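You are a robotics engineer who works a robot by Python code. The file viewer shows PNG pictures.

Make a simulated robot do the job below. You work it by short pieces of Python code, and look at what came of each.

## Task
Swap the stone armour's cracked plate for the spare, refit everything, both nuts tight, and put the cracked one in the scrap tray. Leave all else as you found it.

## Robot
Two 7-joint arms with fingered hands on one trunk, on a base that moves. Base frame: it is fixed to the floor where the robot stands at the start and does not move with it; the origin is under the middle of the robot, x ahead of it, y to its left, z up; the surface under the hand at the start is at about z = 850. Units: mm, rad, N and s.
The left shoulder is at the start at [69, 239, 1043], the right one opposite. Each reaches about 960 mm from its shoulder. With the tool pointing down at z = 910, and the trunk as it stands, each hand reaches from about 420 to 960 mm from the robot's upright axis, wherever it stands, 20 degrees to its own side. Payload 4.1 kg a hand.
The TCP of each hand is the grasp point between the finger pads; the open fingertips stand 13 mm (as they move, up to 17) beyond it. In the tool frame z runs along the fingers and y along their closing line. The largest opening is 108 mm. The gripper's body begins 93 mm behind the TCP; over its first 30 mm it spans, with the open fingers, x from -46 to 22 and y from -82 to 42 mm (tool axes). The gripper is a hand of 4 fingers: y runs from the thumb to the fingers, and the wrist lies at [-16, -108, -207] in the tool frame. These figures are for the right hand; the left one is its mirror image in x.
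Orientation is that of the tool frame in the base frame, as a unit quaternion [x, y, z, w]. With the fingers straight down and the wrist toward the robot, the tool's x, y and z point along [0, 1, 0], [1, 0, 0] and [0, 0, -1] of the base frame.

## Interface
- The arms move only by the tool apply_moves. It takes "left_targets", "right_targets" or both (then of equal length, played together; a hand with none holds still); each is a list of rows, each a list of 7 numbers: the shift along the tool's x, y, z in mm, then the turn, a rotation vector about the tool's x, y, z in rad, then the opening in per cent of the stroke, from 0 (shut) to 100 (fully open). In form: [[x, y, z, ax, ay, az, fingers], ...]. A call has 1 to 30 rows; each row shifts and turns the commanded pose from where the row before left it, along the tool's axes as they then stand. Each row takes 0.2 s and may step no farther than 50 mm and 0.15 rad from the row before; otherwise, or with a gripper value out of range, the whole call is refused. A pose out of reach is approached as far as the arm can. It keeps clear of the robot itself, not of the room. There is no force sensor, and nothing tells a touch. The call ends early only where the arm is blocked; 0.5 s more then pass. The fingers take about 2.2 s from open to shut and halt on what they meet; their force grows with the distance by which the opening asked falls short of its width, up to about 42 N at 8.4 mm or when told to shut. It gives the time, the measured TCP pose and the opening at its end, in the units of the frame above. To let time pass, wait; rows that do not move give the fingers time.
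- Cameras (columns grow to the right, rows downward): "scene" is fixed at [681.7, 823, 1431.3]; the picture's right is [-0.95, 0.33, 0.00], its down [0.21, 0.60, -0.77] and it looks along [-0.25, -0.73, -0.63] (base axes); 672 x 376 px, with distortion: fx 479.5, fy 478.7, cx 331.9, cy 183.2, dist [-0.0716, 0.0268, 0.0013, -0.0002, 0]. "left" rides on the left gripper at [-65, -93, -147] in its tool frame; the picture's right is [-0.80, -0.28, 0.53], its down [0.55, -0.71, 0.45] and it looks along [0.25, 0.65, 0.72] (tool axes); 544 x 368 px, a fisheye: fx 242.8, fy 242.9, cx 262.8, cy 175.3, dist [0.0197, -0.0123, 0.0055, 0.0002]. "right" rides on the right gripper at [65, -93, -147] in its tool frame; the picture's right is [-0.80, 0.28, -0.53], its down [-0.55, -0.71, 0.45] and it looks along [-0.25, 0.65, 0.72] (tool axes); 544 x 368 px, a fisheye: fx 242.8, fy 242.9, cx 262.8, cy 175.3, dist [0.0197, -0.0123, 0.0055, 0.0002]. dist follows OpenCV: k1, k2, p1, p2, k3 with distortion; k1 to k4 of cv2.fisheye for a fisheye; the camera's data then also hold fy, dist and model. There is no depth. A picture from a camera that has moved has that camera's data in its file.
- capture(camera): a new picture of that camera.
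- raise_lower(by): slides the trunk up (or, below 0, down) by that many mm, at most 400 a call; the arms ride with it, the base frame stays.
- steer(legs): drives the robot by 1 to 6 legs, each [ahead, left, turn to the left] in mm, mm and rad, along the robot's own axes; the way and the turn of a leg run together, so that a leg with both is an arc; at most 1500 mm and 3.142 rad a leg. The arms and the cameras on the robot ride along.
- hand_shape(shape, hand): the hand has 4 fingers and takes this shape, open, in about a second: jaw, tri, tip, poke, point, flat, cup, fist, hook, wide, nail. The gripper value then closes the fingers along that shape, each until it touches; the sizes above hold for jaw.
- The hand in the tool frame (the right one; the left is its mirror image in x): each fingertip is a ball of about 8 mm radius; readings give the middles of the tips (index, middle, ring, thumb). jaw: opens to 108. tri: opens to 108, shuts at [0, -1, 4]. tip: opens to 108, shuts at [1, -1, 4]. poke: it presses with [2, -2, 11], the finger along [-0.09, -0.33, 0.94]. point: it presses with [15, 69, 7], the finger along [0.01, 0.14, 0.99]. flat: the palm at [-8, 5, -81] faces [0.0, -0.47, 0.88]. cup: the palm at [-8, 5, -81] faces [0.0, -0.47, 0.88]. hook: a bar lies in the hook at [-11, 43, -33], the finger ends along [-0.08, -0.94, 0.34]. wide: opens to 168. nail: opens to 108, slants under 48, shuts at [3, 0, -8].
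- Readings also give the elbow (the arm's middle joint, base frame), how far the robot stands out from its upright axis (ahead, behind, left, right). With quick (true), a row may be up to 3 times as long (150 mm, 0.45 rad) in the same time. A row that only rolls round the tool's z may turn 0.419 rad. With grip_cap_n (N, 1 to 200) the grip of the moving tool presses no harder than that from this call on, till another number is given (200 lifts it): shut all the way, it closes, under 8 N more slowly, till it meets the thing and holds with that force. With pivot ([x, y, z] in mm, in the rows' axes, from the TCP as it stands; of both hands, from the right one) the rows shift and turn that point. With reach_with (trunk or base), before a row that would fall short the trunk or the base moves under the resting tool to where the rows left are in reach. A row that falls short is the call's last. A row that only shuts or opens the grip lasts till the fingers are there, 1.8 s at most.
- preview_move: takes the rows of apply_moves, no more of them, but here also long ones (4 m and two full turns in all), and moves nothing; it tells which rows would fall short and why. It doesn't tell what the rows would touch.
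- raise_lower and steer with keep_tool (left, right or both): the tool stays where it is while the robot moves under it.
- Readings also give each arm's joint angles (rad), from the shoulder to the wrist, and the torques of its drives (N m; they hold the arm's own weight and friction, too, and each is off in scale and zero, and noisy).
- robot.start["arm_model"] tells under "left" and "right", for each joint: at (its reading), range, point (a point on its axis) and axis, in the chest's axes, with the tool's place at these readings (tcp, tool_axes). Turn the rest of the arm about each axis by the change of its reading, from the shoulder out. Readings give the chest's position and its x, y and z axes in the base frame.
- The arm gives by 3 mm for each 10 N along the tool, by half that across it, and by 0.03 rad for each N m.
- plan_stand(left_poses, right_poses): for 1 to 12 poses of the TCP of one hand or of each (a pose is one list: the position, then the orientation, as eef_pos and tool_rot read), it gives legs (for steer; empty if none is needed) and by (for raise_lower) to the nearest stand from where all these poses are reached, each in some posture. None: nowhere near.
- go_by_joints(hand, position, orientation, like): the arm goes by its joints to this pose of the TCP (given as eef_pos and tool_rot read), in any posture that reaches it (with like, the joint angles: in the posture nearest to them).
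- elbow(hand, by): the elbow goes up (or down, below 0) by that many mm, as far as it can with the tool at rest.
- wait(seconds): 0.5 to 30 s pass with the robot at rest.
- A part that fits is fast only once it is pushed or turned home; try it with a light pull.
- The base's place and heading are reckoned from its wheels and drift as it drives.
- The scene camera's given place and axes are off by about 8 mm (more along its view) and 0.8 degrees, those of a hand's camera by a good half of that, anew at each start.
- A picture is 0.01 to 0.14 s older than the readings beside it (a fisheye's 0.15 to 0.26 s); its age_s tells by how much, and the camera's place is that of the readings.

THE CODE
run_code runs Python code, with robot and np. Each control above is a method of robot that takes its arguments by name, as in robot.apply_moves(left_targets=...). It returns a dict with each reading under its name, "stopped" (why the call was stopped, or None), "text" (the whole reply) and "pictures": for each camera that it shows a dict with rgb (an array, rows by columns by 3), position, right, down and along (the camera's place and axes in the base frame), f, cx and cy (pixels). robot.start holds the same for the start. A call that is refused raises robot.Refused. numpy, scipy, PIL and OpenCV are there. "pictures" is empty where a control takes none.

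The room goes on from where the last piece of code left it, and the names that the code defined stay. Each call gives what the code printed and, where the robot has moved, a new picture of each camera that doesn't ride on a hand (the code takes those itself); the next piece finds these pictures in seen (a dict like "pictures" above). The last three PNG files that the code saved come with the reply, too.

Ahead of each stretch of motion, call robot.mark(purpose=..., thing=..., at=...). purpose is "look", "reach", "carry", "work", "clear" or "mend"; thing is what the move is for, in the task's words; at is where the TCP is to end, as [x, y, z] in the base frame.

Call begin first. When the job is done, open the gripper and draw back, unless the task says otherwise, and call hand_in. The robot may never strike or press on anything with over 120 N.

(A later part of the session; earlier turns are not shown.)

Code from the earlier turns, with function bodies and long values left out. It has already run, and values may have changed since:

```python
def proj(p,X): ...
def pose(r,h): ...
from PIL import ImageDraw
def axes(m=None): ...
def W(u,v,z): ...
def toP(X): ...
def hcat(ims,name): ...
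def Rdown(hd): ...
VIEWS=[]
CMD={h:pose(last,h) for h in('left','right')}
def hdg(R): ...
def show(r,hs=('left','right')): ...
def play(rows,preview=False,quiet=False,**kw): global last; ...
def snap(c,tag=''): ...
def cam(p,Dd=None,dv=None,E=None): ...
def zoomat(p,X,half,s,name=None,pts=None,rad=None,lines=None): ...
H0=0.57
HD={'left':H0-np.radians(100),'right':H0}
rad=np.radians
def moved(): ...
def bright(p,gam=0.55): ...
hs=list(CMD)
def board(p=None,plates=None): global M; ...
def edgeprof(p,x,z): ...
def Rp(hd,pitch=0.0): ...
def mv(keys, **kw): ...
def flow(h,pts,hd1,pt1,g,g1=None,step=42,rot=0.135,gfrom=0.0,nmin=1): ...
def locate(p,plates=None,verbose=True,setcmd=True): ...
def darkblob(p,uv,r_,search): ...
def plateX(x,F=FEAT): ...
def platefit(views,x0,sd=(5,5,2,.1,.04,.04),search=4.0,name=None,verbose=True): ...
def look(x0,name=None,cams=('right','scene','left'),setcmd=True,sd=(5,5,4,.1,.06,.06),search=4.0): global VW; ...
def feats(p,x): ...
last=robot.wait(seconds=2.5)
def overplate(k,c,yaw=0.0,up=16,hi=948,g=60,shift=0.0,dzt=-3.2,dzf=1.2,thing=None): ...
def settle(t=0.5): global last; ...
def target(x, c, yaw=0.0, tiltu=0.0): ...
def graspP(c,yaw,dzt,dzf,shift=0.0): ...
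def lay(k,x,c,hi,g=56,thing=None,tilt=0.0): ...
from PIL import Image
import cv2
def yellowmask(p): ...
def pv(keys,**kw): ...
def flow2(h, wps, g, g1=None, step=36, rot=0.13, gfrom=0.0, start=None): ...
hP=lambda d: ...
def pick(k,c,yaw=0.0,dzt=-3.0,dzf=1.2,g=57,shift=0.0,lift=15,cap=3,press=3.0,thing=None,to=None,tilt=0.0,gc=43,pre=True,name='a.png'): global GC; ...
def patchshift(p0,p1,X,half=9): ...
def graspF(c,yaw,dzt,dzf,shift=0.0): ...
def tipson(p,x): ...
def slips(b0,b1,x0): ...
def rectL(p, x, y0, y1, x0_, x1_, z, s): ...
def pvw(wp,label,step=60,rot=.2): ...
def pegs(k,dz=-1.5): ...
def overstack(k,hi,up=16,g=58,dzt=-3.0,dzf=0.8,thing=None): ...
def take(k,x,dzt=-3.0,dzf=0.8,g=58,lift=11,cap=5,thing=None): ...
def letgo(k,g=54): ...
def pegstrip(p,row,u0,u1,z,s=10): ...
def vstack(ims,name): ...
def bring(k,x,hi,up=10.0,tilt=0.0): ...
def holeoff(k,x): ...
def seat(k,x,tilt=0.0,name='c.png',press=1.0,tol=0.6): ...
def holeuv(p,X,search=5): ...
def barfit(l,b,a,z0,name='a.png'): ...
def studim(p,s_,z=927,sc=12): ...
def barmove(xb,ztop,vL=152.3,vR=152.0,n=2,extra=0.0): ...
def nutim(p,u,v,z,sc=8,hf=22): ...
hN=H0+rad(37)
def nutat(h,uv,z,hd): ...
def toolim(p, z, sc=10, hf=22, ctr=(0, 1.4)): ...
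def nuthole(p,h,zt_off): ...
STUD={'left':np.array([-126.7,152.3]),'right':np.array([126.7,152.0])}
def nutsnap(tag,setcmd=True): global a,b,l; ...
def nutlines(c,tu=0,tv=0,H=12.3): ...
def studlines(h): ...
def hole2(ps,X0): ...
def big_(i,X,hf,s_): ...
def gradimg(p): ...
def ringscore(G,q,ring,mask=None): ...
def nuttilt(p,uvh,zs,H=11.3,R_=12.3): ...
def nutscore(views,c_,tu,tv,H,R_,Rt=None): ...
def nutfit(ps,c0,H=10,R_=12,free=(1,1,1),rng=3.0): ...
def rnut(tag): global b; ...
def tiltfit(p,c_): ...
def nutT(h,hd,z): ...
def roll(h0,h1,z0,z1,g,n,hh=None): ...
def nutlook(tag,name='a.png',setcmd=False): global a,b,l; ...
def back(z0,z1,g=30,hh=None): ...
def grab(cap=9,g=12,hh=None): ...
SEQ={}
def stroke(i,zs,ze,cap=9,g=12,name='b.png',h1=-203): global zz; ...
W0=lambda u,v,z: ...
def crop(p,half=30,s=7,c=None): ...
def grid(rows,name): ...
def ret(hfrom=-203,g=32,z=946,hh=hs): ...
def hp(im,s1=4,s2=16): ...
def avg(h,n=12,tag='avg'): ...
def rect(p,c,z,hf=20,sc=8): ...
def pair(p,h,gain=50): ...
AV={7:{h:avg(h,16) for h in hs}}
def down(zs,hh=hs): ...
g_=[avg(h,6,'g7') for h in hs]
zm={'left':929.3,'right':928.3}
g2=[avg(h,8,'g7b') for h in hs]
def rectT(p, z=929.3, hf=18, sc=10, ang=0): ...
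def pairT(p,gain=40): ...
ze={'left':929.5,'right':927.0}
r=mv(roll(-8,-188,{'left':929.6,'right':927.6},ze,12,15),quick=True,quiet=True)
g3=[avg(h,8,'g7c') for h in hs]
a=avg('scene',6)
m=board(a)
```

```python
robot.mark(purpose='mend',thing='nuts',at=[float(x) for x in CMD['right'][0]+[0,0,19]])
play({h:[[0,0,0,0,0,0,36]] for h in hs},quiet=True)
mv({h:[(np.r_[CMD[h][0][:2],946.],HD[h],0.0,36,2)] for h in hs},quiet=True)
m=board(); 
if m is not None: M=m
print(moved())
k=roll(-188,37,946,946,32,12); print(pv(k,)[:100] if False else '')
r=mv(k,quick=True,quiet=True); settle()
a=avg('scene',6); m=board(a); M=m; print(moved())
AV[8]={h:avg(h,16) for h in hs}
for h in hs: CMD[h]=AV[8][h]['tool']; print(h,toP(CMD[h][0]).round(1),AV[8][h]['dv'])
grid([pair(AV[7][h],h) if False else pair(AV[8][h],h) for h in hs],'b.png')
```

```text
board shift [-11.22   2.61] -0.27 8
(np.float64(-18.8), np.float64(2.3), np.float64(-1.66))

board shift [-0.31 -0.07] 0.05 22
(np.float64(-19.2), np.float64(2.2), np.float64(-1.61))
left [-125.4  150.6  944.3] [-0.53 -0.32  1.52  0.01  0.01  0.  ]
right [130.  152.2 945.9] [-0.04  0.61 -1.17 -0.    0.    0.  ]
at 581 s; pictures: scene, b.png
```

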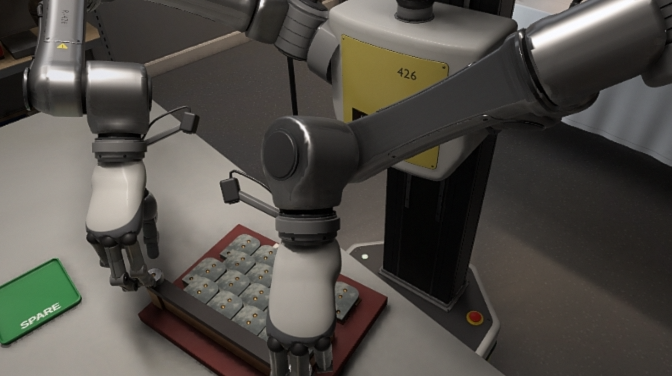

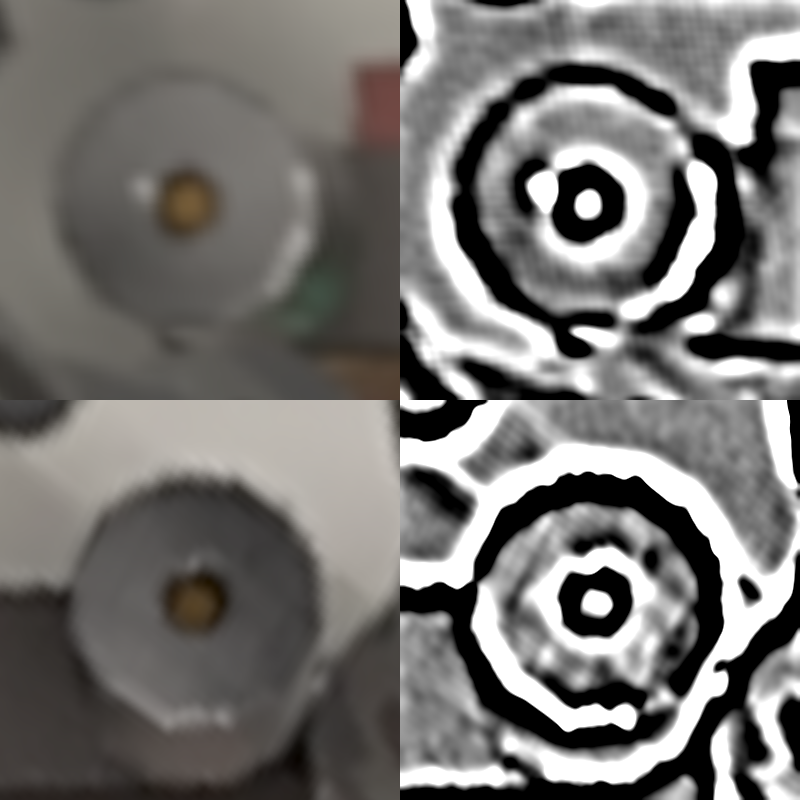

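```python
Mprev=M.copy(); Mprev[:2]=[596.14,330.43]; Mprev[3]=H0+rad(5.429274)
import contextlib
@contextlib.contextmanager
def useM(m):
    global M
    keep=M; M=m
    try: yield
    finally: M=keep
from scipy.ndimage import map_coordinates
def edgefit(p,h,angs,sign=1,z=929.3):
    im=rect(p,STUD[h],z,20,10); g=cv2.GaussianBlur(im.mean(2),(0,0),2); out=[]
    rr=np.arange(10,15,.05)
    for an in angs:
        x=200-.5+10*rr*np.cos(rad(an)); y=200-.5-10*rr*np.sin(rad(an)); v=map_coordinates(g,[y,x],order=1); d=np.gradient(v)*sign
        out.append(rr[np.argmax(cv2.GaussianBlur(d[None],(0,0),4)[0])])
    return np.array(out)
def studc(p,h,z=929.3):
    im=rect(p,STUD[h],z,8,10); y=np.clip(im[...,0]-im[...,2]-8,0,None); Y,X=np.mgrid[:160,:160]; y=y*(((X-80)**2+(Y-80)**2)<55**2)
    return np.array([(y*X).sum()/y.sum()+.5-80,80-(y*Y).sum()/y.sum()-.5])/10, y.sum()/y.max()/100
sets=[('over6',Mprev,dict(zip(hs,SEQ['over6'][:2]))),('over7',Mprev,AV[7]),('over8',M.copy(),AV[8])]
import matplotlib; matplotlib.use('Agg')
```

```text
Traceback (most recent call last):
  File "code200", line 21, in <module>
    import matplotlib; matplotlib.use('Agg')
    ^^^^^^^^^^^^^^^^^
ModuleNotFoundError: No module named 'matplotlib'
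at 581 s; pictures: none, as the robot has not moved
```

```python
for h,angs in (('right',np.arange(0,150,2.)),('left',np.arange(100,220,2.))):
    for nm,m,d in sets:
        with useM(m):
            p=d[h]; e=edgefit(p,h,angs); A=np.c_[np.cos(rad(angs)),np.sin(rad(angs)),np.cos(12*rad(angs)),np.sin(12*rad(angs))]
            x=np.linalg.lstsq(A,e-12.5,rcond=None)[0]; sc_,ar=studc(p,h)
            cp=toP(cam(p)['position']); dv=(np.array(STUD[h])-cp[:2])/(cp[2]-929.3)
            rel=x[:2]-sc_
            print(h,nm,'edge ctr',x[:2].round(2),'stud',sc_.round(2),'area %.1f'%ar,'per mm up',dv.round(2),'nut-stud up %.2f'%(rel@dv/(dv@dv)),'nut up %.2f'%(x[:2]@dv/(dv@dv)),'phase %.1f amp %.2f'%(np.degrees(np.arctan2(x[3],x[2]))/12%30,np.hypot(*x[2:])))
rows=[]
for h in hs:
    r_=[]
    for nm,m,d in sets:
        with useM(m): r_.append(Image.fromarray(np.clip(255*(rect(d[h],STUD[h],929.3,22,12)/255)**.7,0,255).astype(np.uint8)))
    rows.append(r_)
grid(rows,'b.png')
```

```text
right over6 edge ctr [0.07 0.7 ] stud [-0.11 -0.52] area 11.4 per mm up [0.04 0.67] nut-stud up 1.83 nut up 1.05 phase 20.3 amp 0.21
right over7 edge ctr [0.01 0.17] stud [-0.19 -0.69] area 11.2 per mm up [0.04 0.68] nut-stud up 1.28 nut up 0.25 phase 2.9 amp 0.17
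right over8 edge ctr [-0.44  0.09] stud [-0.55 -0.54] area 12.7 per mm up [0.03 0.68] nut-stud up 0.93 nut up 0.10 phase 12.1 amp 0.06
left over6 edge ctr [-2.51  0.33] stud [-1.19 -0.22] area 16.2 per mm up [-0.65  0.28] nut-stud up 2.01 nut up 3.43 phase 20.0 amp 0.45
left over7 edge ctr [-2.33  0.57] stud [-1.14 -0.27] area 16.6 per mm up [-0.64  0.29] nut-stud up 2.03 nut up 3.35 phase 0.9 amp 0.07
left over8 edge ctr [-2.32  0.61] stud [-1.07 -0.44] area 17.5 per mm up [-0.65  0.28] nut-stud up 2.20 nut up 3.35 phase 19.7 amp 0.07
at 581 s; pictures: b.png
```

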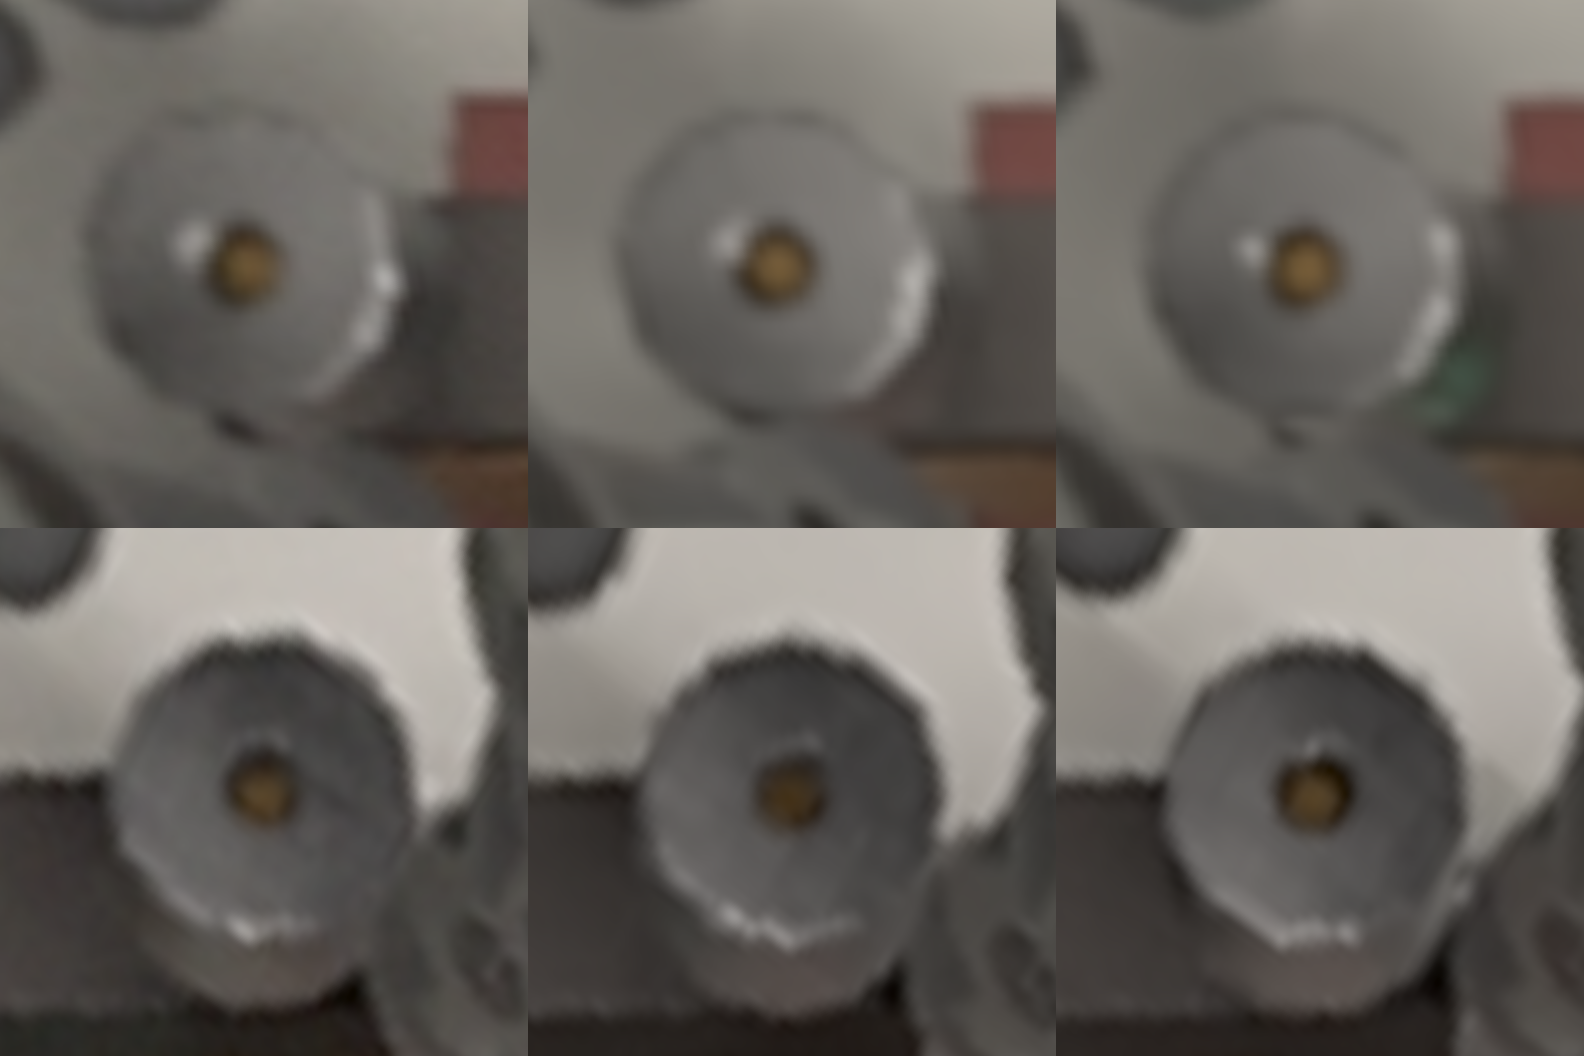

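```python
def polar(p,h,c,z=929.3):
    rr=np.arange(7,17,.05); an=np.radians(np.arange(0,360,.25)); U,V=axes(); RR,AA=np.meshgrid(rr,an,indexing='ij')
    P_=W(STUD[h][0]+c[0],STUD[h][1]+c[1],z)+(RR*np.cos(AA)).ravel()[:,None]*U+(RR*np.sin(AA)).ravel()[:,None]*V; uv=proj(cam(p),P_).astype(np.float32)
    return np.clip(cv2.remap(p.get('f32',p['rgb'].astype(np.float32)),uv[:,0].reshape(RR.shape),uv[:,1].reshape(RR.shape),cv2.INTER_CUBIC),0,255)[::-1]
rows=[]
for h in hs:
    for nm,m,d in sets:
        with useM(m):
            c=studc(d[h],h)[0]+({'left':np.array([-.3,.2]),'right':np.array([0,.5])}[h])
            im=polar(d[h],h,c); im=np.clip((im-40)*2,0,255); im=Image.fromarray(im.astype(np.uint8)); dr=ImageDraw.Draw(im)
            for k in range(0,360,30): dr.line([k*4,0,k*4,12],fill=(255,0,0)); dr.text((k*4+3,2),str(k),fill=(255,0,0))
            rows.append([im])
grid(rows,'b.png')
for nm,m,d in sets:
    with useM(m):
        angs=np.arange(0,166,1.); e=edgefit(d['right'],'right',angs); res=[]
        for n in range(6,17):
            A=np.c_[np.ones(len(angs)),np.cos(rad(angs)),np.sin(rad(angs)),np.cos(n*rad(angs)),np.sin(n*rad(angs))]; x=np.linalg.lstsq(A,e,rcond=None)[0]; res.append((n,round(float(np.hypot(*x[3:])),2),round(float(np.degrees(np.arctan2(x[4],x[3]))/n%(360/n)),1)))
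        print(nm,res)
```

```text
over6 [(6, 0.04, 43.8), (7, 0.07, 44.2), (8, 0.01, 6.4), (9, 0.06, 31.3), (10, 0.1, 2.5), (11, 0.14, 12.6), (12, 0.19, 20.1), (13, 0.19, 24.6), (14, 0.14, 1.7), (15, 0.1, 4.9), (16, 0.08, 8.9)]
over7 [(6, 0.06, 42.4), (7, 0.09, 40.6), (8, 0.08, 40.0), (9, 0.05, 37.6), (10, 0.05, 31.0), (11, 0.12, 30.1), (12, 0.17, 2.9), (13, 0.13, 7.7), (14, 0.05, 10.2), (15, 0.04, 9.1), (16, 0.02, 11.1)]
over8 [(6, 0.14, 18.3), (7, 0.14, 27.3), (8, 0.07, 38.2), (9, 0.06, 13.9), (10, 0.05, 24.5), (11, 0.03, 5.8), (12, 0.06, 14.1), (13, 0.05, 15.8), (14, 0.08, 17.1), (15, 0.08, 21.3), (16, 0.05, 4.0)]
at 581 s; pictures: b.png
```

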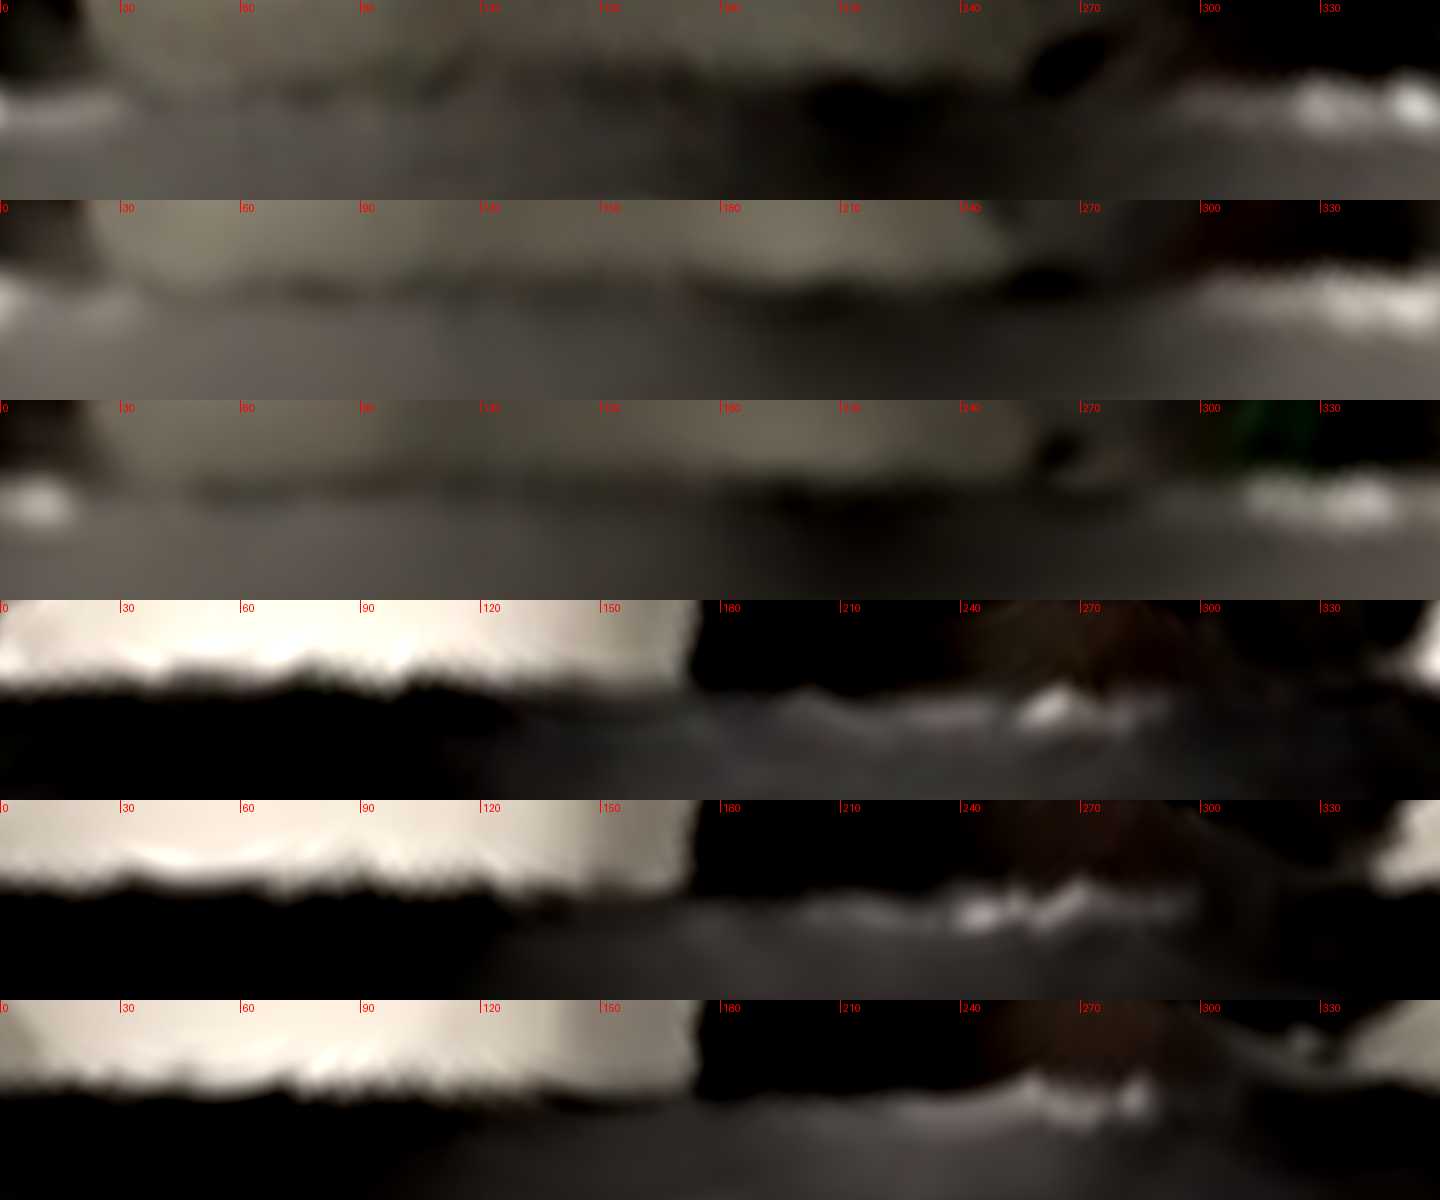

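```python
import linecache,re
keys_=sorted([k for k in linecache.cache if re.fullmatch(r'code\d+',k)],key=lambda k:int(k[4:]))
print(len(keys_),keys_[:3])
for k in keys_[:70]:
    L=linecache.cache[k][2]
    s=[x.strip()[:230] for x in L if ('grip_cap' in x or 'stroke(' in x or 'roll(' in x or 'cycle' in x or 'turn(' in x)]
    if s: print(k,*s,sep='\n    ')
for i,p in enumerate(VIEWS[25:110],25):
    h=p['cam']
    if h!='scene':
        t,R=pose(p['rd'],h); print(i,h,p['tag'],p['rd']['time'],t.round(1),round(np.degrees(hdg(R)-H0),1),p['rd'][h+'_width'])
```

```text
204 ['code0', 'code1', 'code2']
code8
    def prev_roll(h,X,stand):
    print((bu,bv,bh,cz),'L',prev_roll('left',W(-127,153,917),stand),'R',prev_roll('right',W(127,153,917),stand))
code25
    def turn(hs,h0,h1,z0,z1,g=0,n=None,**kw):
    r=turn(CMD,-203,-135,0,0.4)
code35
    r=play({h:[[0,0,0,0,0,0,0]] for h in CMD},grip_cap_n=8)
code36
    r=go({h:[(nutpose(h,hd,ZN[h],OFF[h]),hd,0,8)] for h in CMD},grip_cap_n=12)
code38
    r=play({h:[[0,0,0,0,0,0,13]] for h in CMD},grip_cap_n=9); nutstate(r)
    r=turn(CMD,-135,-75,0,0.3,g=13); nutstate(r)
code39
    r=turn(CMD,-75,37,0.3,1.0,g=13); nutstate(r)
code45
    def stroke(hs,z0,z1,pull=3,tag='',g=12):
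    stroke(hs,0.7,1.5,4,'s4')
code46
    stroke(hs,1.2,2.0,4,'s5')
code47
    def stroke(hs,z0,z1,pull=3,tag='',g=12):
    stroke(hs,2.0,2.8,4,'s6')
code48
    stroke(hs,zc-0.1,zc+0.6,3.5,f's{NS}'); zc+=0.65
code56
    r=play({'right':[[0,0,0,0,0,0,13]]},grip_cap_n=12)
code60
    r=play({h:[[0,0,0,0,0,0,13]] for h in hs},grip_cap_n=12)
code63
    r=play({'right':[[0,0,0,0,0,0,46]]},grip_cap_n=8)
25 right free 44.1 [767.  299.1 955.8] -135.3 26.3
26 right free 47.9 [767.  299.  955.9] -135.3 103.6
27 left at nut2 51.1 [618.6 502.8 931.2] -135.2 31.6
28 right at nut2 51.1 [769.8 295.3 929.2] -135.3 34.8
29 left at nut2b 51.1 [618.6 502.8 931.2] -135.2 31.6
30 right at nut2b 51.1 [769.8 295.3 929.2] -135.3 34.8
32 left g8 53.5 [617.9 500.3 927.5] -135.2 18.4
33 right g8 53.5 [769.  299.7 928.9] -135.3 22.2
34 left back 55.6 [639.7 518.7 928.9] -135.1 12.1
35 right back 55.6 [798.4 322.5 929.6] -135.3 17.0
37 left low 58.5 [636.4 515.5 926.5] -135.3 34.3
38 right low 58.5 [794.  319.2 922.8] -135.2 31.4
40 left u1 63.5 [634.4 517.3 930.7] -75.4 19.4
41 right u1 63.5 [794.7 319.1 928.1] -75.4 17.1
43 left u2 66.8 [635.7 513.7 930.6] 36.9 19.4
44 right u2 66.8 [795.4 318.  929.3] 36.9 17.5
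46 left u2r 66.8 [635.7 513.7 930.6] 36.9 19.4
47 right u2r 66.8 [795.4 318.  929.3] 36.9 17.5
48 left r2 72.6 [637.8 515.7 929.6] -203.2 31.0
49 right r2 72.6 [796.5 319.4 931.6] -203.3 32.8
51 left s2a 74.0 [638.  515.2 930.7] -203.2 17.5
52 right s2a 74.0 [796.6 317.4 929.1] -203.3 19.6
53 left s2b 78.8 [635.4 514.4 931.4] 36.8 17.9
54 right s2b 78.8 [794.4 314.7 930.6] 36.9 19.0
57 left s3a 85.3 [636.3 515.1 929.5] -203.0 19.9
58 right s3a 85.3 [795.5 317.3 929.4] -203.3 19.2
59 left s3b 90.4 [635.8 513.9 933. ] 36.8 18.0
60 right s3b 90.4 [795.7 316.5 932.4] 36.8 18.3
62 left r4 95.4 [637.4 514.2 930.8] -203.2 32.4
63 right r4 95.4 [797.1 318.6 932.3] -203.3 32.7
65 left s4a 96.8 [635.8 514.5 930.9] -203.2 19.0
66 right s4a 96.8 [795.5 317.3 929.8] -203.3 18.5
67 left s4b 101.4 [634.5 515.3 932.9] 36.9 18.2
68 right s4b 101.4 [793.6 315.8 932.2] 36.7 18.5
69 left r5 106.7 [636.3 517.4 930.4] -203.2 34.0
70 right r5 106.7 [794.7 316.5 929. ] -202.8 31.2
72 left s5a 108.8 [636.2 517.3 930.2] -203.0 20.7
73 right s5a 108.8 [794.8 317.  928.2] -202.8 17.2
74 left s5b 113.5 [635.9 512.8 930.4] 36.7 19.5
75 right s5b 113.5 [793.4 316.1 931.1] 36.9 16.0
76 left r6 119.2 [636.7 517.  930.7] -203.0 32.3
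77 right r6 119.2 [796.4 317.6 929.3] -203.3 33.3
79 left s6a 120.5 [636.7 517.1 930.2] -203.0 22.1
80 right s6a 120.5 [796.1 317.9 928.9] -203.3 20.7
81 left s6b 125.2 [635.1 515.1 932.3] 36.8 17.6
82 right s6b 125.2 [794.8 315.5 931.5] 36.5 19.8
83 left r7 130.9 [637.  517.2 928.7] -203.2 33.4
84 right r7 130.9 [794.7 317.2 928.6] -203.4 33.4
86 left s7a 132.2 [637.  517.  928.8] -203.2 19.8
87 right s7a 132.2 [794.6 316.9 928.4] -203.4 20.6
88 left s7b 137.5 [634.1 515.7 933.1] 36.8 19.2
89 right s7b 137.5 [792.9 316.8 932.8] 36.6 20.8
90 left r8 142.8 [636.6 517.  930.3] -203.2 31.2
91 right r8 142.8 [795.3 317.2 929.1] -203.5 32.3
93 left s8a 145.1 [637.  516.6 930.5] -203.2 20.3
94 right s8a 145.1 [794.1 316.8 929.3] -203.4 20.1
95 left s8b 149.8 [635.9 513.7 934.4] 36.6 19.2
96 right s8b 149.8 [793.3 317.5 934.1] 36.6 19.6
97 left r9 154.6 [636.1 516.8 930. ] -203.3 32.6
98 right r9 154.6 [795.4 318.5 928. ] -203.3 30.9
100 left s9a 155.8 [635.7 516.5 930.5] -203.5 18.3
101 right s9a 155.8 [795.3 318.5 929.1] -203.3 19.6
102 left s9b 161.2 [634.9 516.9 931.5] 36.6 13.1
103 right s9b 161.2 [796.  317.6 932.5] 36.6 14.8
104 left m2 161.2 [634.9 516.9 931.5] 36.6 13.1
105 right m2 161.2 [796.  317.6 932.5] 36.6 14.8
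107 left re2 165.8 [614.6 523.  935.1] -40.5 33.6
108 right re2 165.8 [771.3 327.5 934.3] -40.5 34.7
at 581 s; pictures: none, as the robot has not moved
```

```python
def findstud(p,rng=16):
    h=p['cam']; t,R=pose(p['rd'],h); q=dict(p); q['dv']=None
    c=proj(cam(q),t+R@np.array([0,1.5,0]))[0]; im=p['rgb'].astype(np.float32); y=cv2.GaussianBlur(im[...,0]-im[...,2],(0,0),1.3)
    Y,X=np.mgrid[:y.shape[0],:y.shape[1]]; y[((X-c[0])**2+(Y-c[1])**2)>rng**2]=-99; j,i=np.unravel_index(y.argmax(),y.shape); return np.array([i,j])
def cr(p,lab,half=17,s=9,c=None,rng=9):
    c=findstud(p,rng) if c is None else c; im=p['rgb'][c[1]-half:c[1]+half+1,c[0]-half:c[0]+half+1].astype(np.float32); ref=np.median(im[half-8:half+9,half-8:half+9])
    im=Image.fromarray(np.clip(im/ref*140,0,255).astype(np.uint8)).resize(((2*half+1)*s,)*2,Image.BICUBIC); ImageDraw.Draw(im).text((4,4),lab,fill=(255,255,0)); return im
rows=[]
for k,h in enumerate(hs):
    rows.append([cr(VIEWS[i+k],l_) for i,l_ in ((13,'tight'),(48,'0.5'),(57,'1.15'),(62,'1.8'),(69,'2.5'),(76,'3.15'))])
    rows.append([cr(p,l_,rng=(22 if l_=='7' and k==0 else 9)) for p,l_ in ((g3[k],'7'),(SEQ['n6b'][k],'6'),(SEQ[5][k],'5'),(SEQ[4][k],'4'),(SEQ[3][k],'3'),(SEQ['n2'][k],'2'))])
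grid(rows,'b.png')
```

```text
at 581 s; pictures: b.png
```

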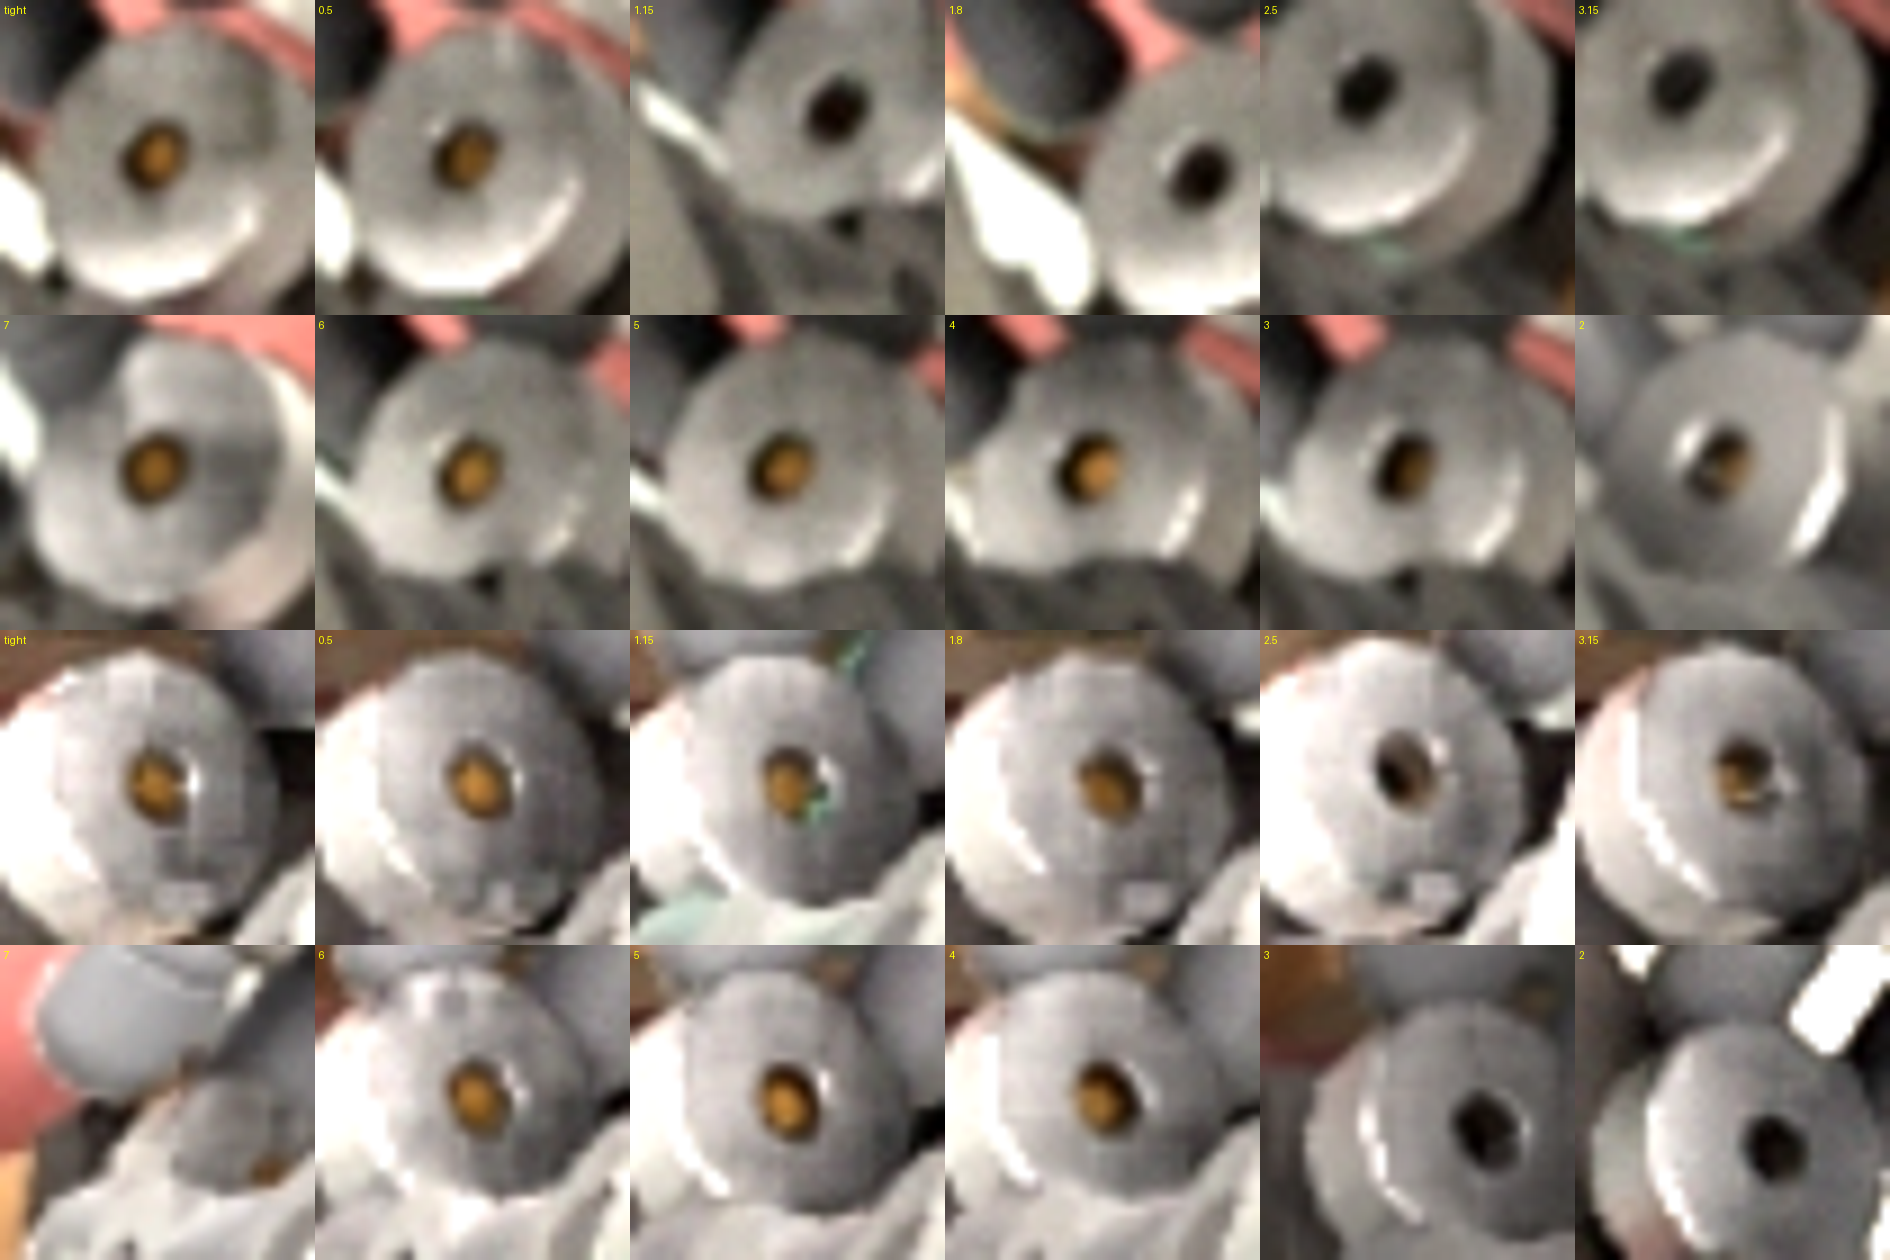

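```python
hL=-60
k=roll(37,hL,946,944,32,6,('left',)); 
k['left']+= [(nutT('left',H0+rad(hL),929.5),H0+rad(hL),0.0,29,2)]
k['right']=[(nutT('right',hN,946),hN,0,32,6),(nutT('right',hN,929.3),hN,0,29,2)]+roll(37,-203,929,928,12,20,('right',))['right']
print(pv(k))
t=mv(k,preview=True)
```

```text
every row is in reach
every row is in reach
at 581 s; pictures: scene
```

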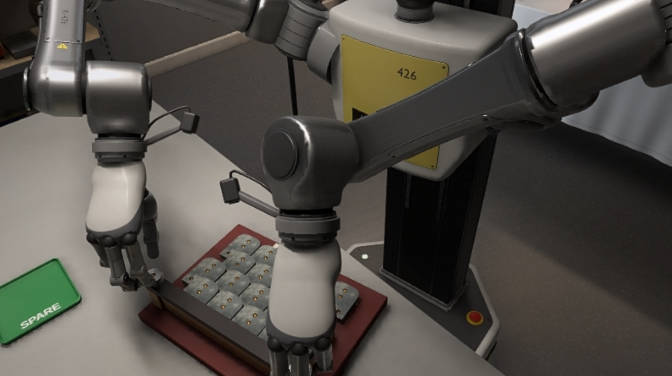

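```python
hl=H0+rad(hL)
robot.mark(purpose='reach',thing='nuts',at=[float(x) for x in nutT('left',hl,929)])
k=roll(37,hL,945,943,32,6,('left',)); k['right']=[(nutT('right',hN,944),hN,0,32,6)]
mv(k,quiet=True); settle()
AV['8L']=avg('left',12)
for h in hs: locate(snap(h,'hover'))
mv({'left':[(nutT('left',hl,936),hl,0,31,1),(nutT('left',hl,929.0),hl,0,29,1)],'right':[(nutT('right',hN,936),hN,0,31,1),(nutT('right',hN,928.8),hN,0,29,1)]},quiet=True)
robot.mark(purpose='work',thing='nuts',at=[float(x) for x in nutT('right',H0+rad(-203),929)])
grab(11,12)
def gs(): print([(h,toP(pose(last,h)[0]).round(1).tolist(),last[h+'_width'],[last[h+'_fingertips'][i] for i in (0,1,3)]) for h in hs])
gs()
g_=[avg(h,8,'g8') for h in hs]; SEQ['g8']=g_
print([toP(p['tool'][0]).round(1) for p in g_])
hcat([zoomat(bright(p,.6),W(*STUD[p['cam']],926),45,6) for p in g_],'b.png')
board()
```

```text
left true P [-129.2  151.3  942.6] rot err [ 0.23 -0.   -0.16] dv [-0.4  0.7 -0.3  0.2 -0.1  0.1] n 34 rms 0.21 sd [0.18 0.11 0.32] vs cmd [-0.7 -0.2 -0.4]
right true P [127.4 151.  945.3] rot err [-0.06  0.02  0.26] dv [-0.   0.3 -0.6 -0.1  0.2  0.1] n 34 rms 0.29 sd [0.13 0.18 0.37] vs cmd [-0.5 -0.2  1.3]
[('left', [-127.2, 151.5, 929.1], 20.6, [[-9.9, 16.7, 3.5], [9.3, 16.5, 4.3], [-0.5, -17.5, 2.5]]), ('right', [127.8, 151.0, 929.5], 19.0, [[10.4, 16.0, 4.5], [-10.6, 16.9, 3.7], [-0.5, -15.5, 3.6]])]
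[array([-128.3,  151.4,  928.9]), array([126.5, 150.7, 928.5])]
board shift [ 0.1  -0.07] 0.07 24
at 586 s; pictures: scene, b.png
```

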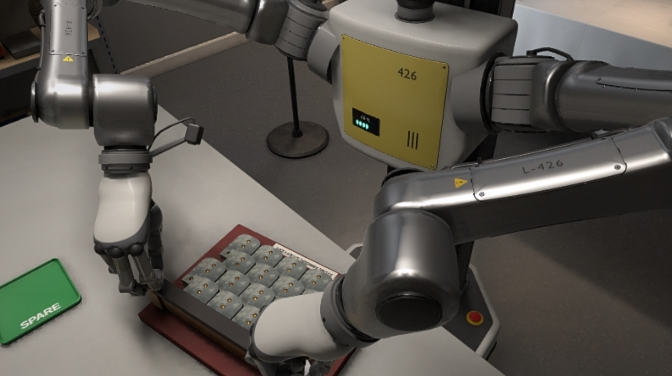

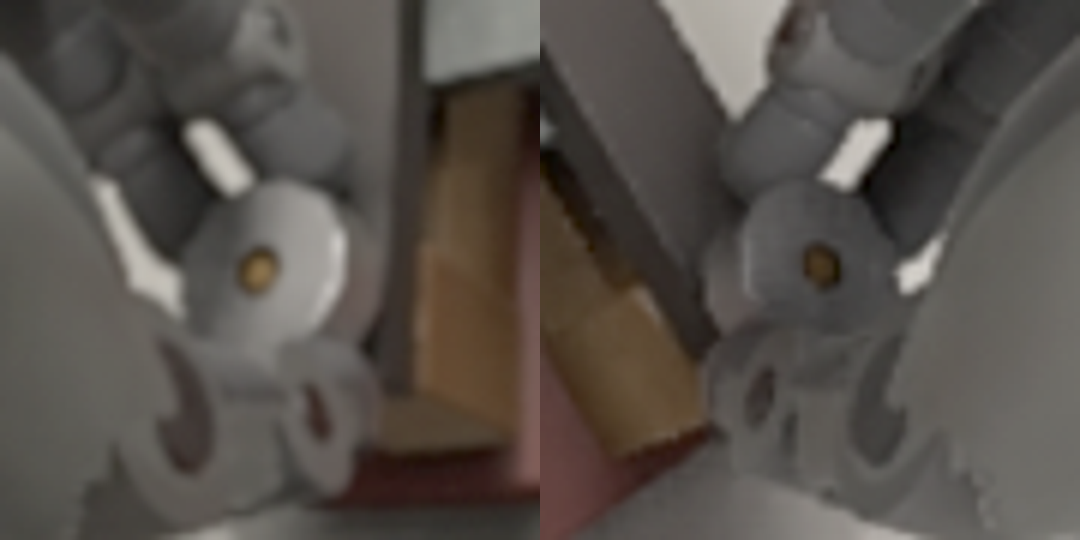

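```python
R1=('right',)
r=mv(roll(37,-68,928.8,928.0,12,9,R1),quick=True,quiet=True); gs(); m=board()
p=snap('right','mid'); ok=15<last['right_width']<25 and (m is None or np.linalg.norm(m[:2]-M[:2])<3)
ims=[zoomat(bright(p,.6),W(*STUD['right'],926),45,6)]
if ok:
    r=mv(roll(-68,-188,928.0,927.3,12,10,R1),quick=True,quiet=True); gs(); show(r); settle(); m=board()
    p=avg('right',8,'n8'); ims.append(zoomat(bright(p,.6),W(*STUD['right'],926),45,6))
q=avg('left',8,'n8'); ims.append(zoomat(bright(q,.6),W(*STUD['left'],926),45,6)); SEQ['n8']=(q,p)
hcat(ims,'b.png')
```

```text
[('left', [-127.4, 151.9, 929.3], 17.0, [[-9.8, 16.1, 3.7], [9.2, 14.2, 4.3], [0.4, -15.5, 1.6]]), ('right', [125.5, 150.9, 929.9], 16.7, [[10.5, 14.2, 4.0], [-10.0, 15.8, 4.0], [0.2, -15.4, 2.2]])]
board shift [ 0.19 -0.53] -0.12 24
[('left', [-129.5, 150.2, 929.4], 11.9, [[-10.8, 12.3, 4.1], [10.2, 10.2, 2.7], [0.3, -15.9, 2.5]]), ('right', [128.8, 151.8, 927.2], 12.5, [[8.4, 11.0, 4.0], [-8.5, 19.1, 5.7], [1.0, -11.4, 1.7]])]
t=590.7 left: P[-129.5  150.2  929.4] hd -65.3 err [-1.6  0.   0.4] [-0.59  0.31 -0.14] w 11.9 elbow [ 217.  648. 1242.] q [1.974, 1.34, -1.894, 2.129, 1.96, -0.583, -0.063] stop None
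    tips [[-10.8, 12.3, 4.1], [10.2, 10.2, 2.7]] [0.3, -15.9, 2.5] tau [18.86, 0.04, 9.97, -2.05, -0.34, 1.15, 0.1]
t=590.7 right: P[128.8 151.8 927.2] hd -193.5 err [ 0.2 -2.8 -0.1] [-0.38 -0.17 -0.32] w 12.5 elbow [ 766.   79. 1201.] q [1.909, 0.562, -2.1, 0.998, -0.405, 1.756, 0.656] stop None
    tips [[8.4, 11.0, 4.0], [-8.5, 19.1, 5.7]] [1.0, -11.4, 1.7] tau [30.0, 3.6, 8.18, -2.6, 2.33, -0.98, -0.17]
board shift [-2.36 -3.91] -0.22 24
too few rivets 2
at 591 s; pictures: scene, b.png
```

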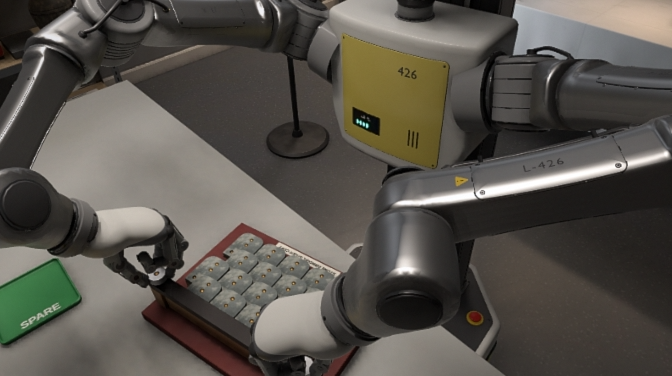

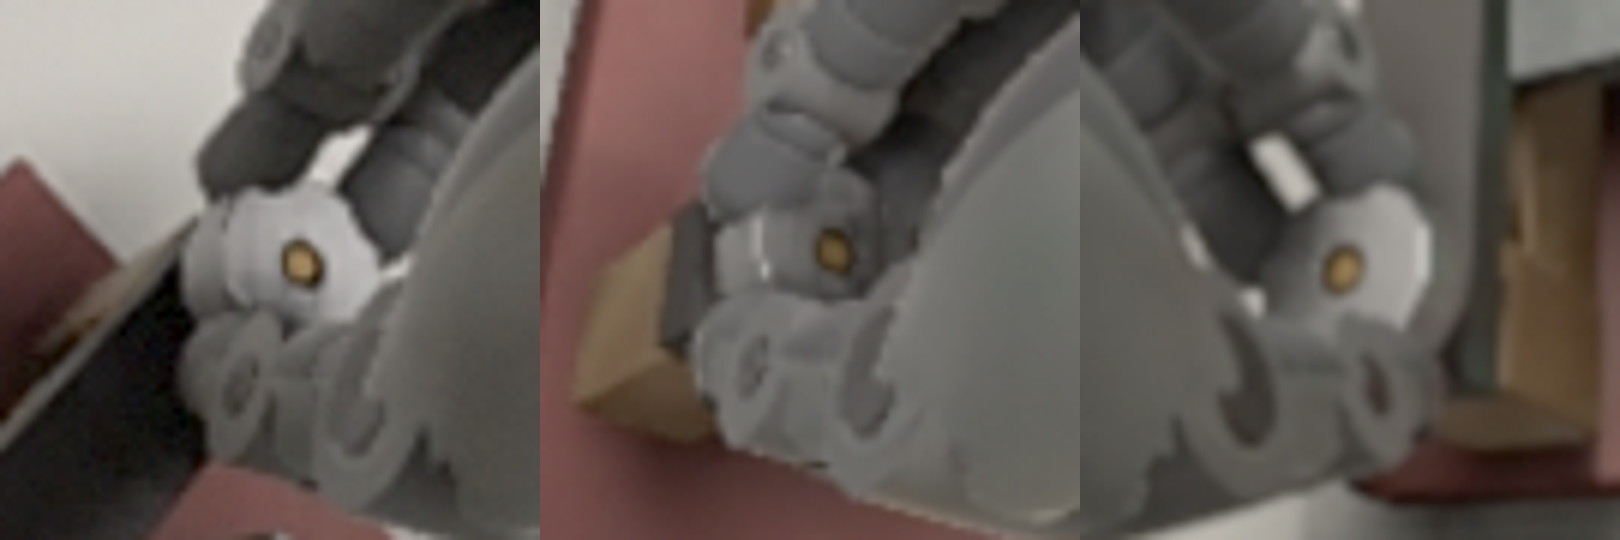

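```python
robot.mark(purpose='reach',thing='nuts',at=[float(x) for x in nutT('right',hN,945)])
play({h:[[0,0,0,0,0,0,33]] for h in hs},quiet=True)
mv({h:[(np.r_[CMD[h][0][:2],944.],HD[h],0.0,33,1)] for h in hs},quiet=True)
M8=M.copy(); m=board(); M=m; print(moved())
k=roll(-188,37,945,945,32,12,R1); k['left']=[(nutT('left',hl,943),hl,0,32,3)]
r=mv(k,quick=True,quiet=True); settle()
a=avg('scene',6); M=board(a); print(moved())
AV[9]={h:avg(h,16) for h in hs}; M9=M.copy()
for h in hs: CMD[h]=AV[9][h]['tool']; print(h,toP(CMD[h][0]).round(1),AV[9][h]['dv'])
sets.append(('over9',M9,AV[9]))
def rmeas(p):
    h='right'; angs=np.arange(0,150,2.); e=edgefit(p,h,angs); A=np.c_[np.cos(rad(angs)),np.sin(rad(angs)),np.cos(12*rad(angs)),np.sin(12*rad(angs))]
    x=np.linalg.lstsq(A,e-12.5,rcond=None)[0]; sc_,ar=studc(p,h)
    im=rect(p,(STUD[h][0]-28,STUD[h][1]+10),915.3,10,10).mean(2).mean(1); d=np.abs(np.gradient(cv2.GaussianBlur(im[None],(0,0),3)[0])); w_=np.clip(d-.6*d.max(),0,None); be=10-((w_*np.arange(200)).sum()/w_.sum()+.5)/10
    return 'edge %s stud %s area %.1f bar edge %.2f | up vs stud %.2f vs bar %.2f phase %.1f amp %.2f'%(x[:2].round(2),sc_.round(2),ar,be,(x[1]-sc_[1])/.68,(x[1]-be)/.68,np.degrees(np.arctan2(x[3],x[2]))/12%30,np.hypot(*x[2:]))
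ims=[]
for nm,m,d in sets:
    with useM(m): print(nm,rmeas(d['right'])); ims.append(Image.fromarray(np.clip(255*(rect(d['right'],STUD['right'],929.3,20,11)/255)**.7,0,255).astype(np.uint8)))
im2=[]
for m,p in ((M8,AV['8L']),(M9,AV[9]['left'])):
    with useM(m): im2.append(Image.fromarray(np.clip(255*(rect(p,STUD['left'],929.3,20,11)/255)**.7,0,255).astype(np.uint8)))
grid([ims,im2],'b.png')
```

```text
board shift [-2.29 -4.  ] -0.12 22
(np.float64(-21.4), np.float64(-1.7), np.float64(-1.73))
board shift [-0.05  0.02] -0.04 20
(np.float64(-21.4), np.float64(-1.7), np.float64(-1.77))
left [-126.9  151.1  943.3] [-0.09 -0.67  0.25  0.    0.    0.  ]
right [128.  151.  942.4] [ 0.77  1.36 -0.48  0.    0.    0.  ]
over6 edge [0.07 0.7 ] stud [-0.11 -0.52] area 11.4 bar edge 1.13 | up vs stud 1.80 vs bar -0.62 phase 20.3 amp 0.21
over7 edge [0.01 0.17] stud [-0.19 -0.69] area 11.2 bar edge 1.08 | up vs stud 1.27 vs bar -1.33 phase 2.9 amp 0.17
over8 edge [-0.44  0.09] stud [-0.55 -0.54] area 12.7 bar edge 0.87 | up vs stud 0.92 vs bar -1.15 phase 12.1 amp 0.06
over9 edge [-0.56 -0.27] stud [-0.58 -0.91] area 10.7 bar edge 0.53 | up vs stud 0.94 vs bar -1.18 phase 28.1 amp 0.13
at 598 s; pictures: scene, b.png
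```

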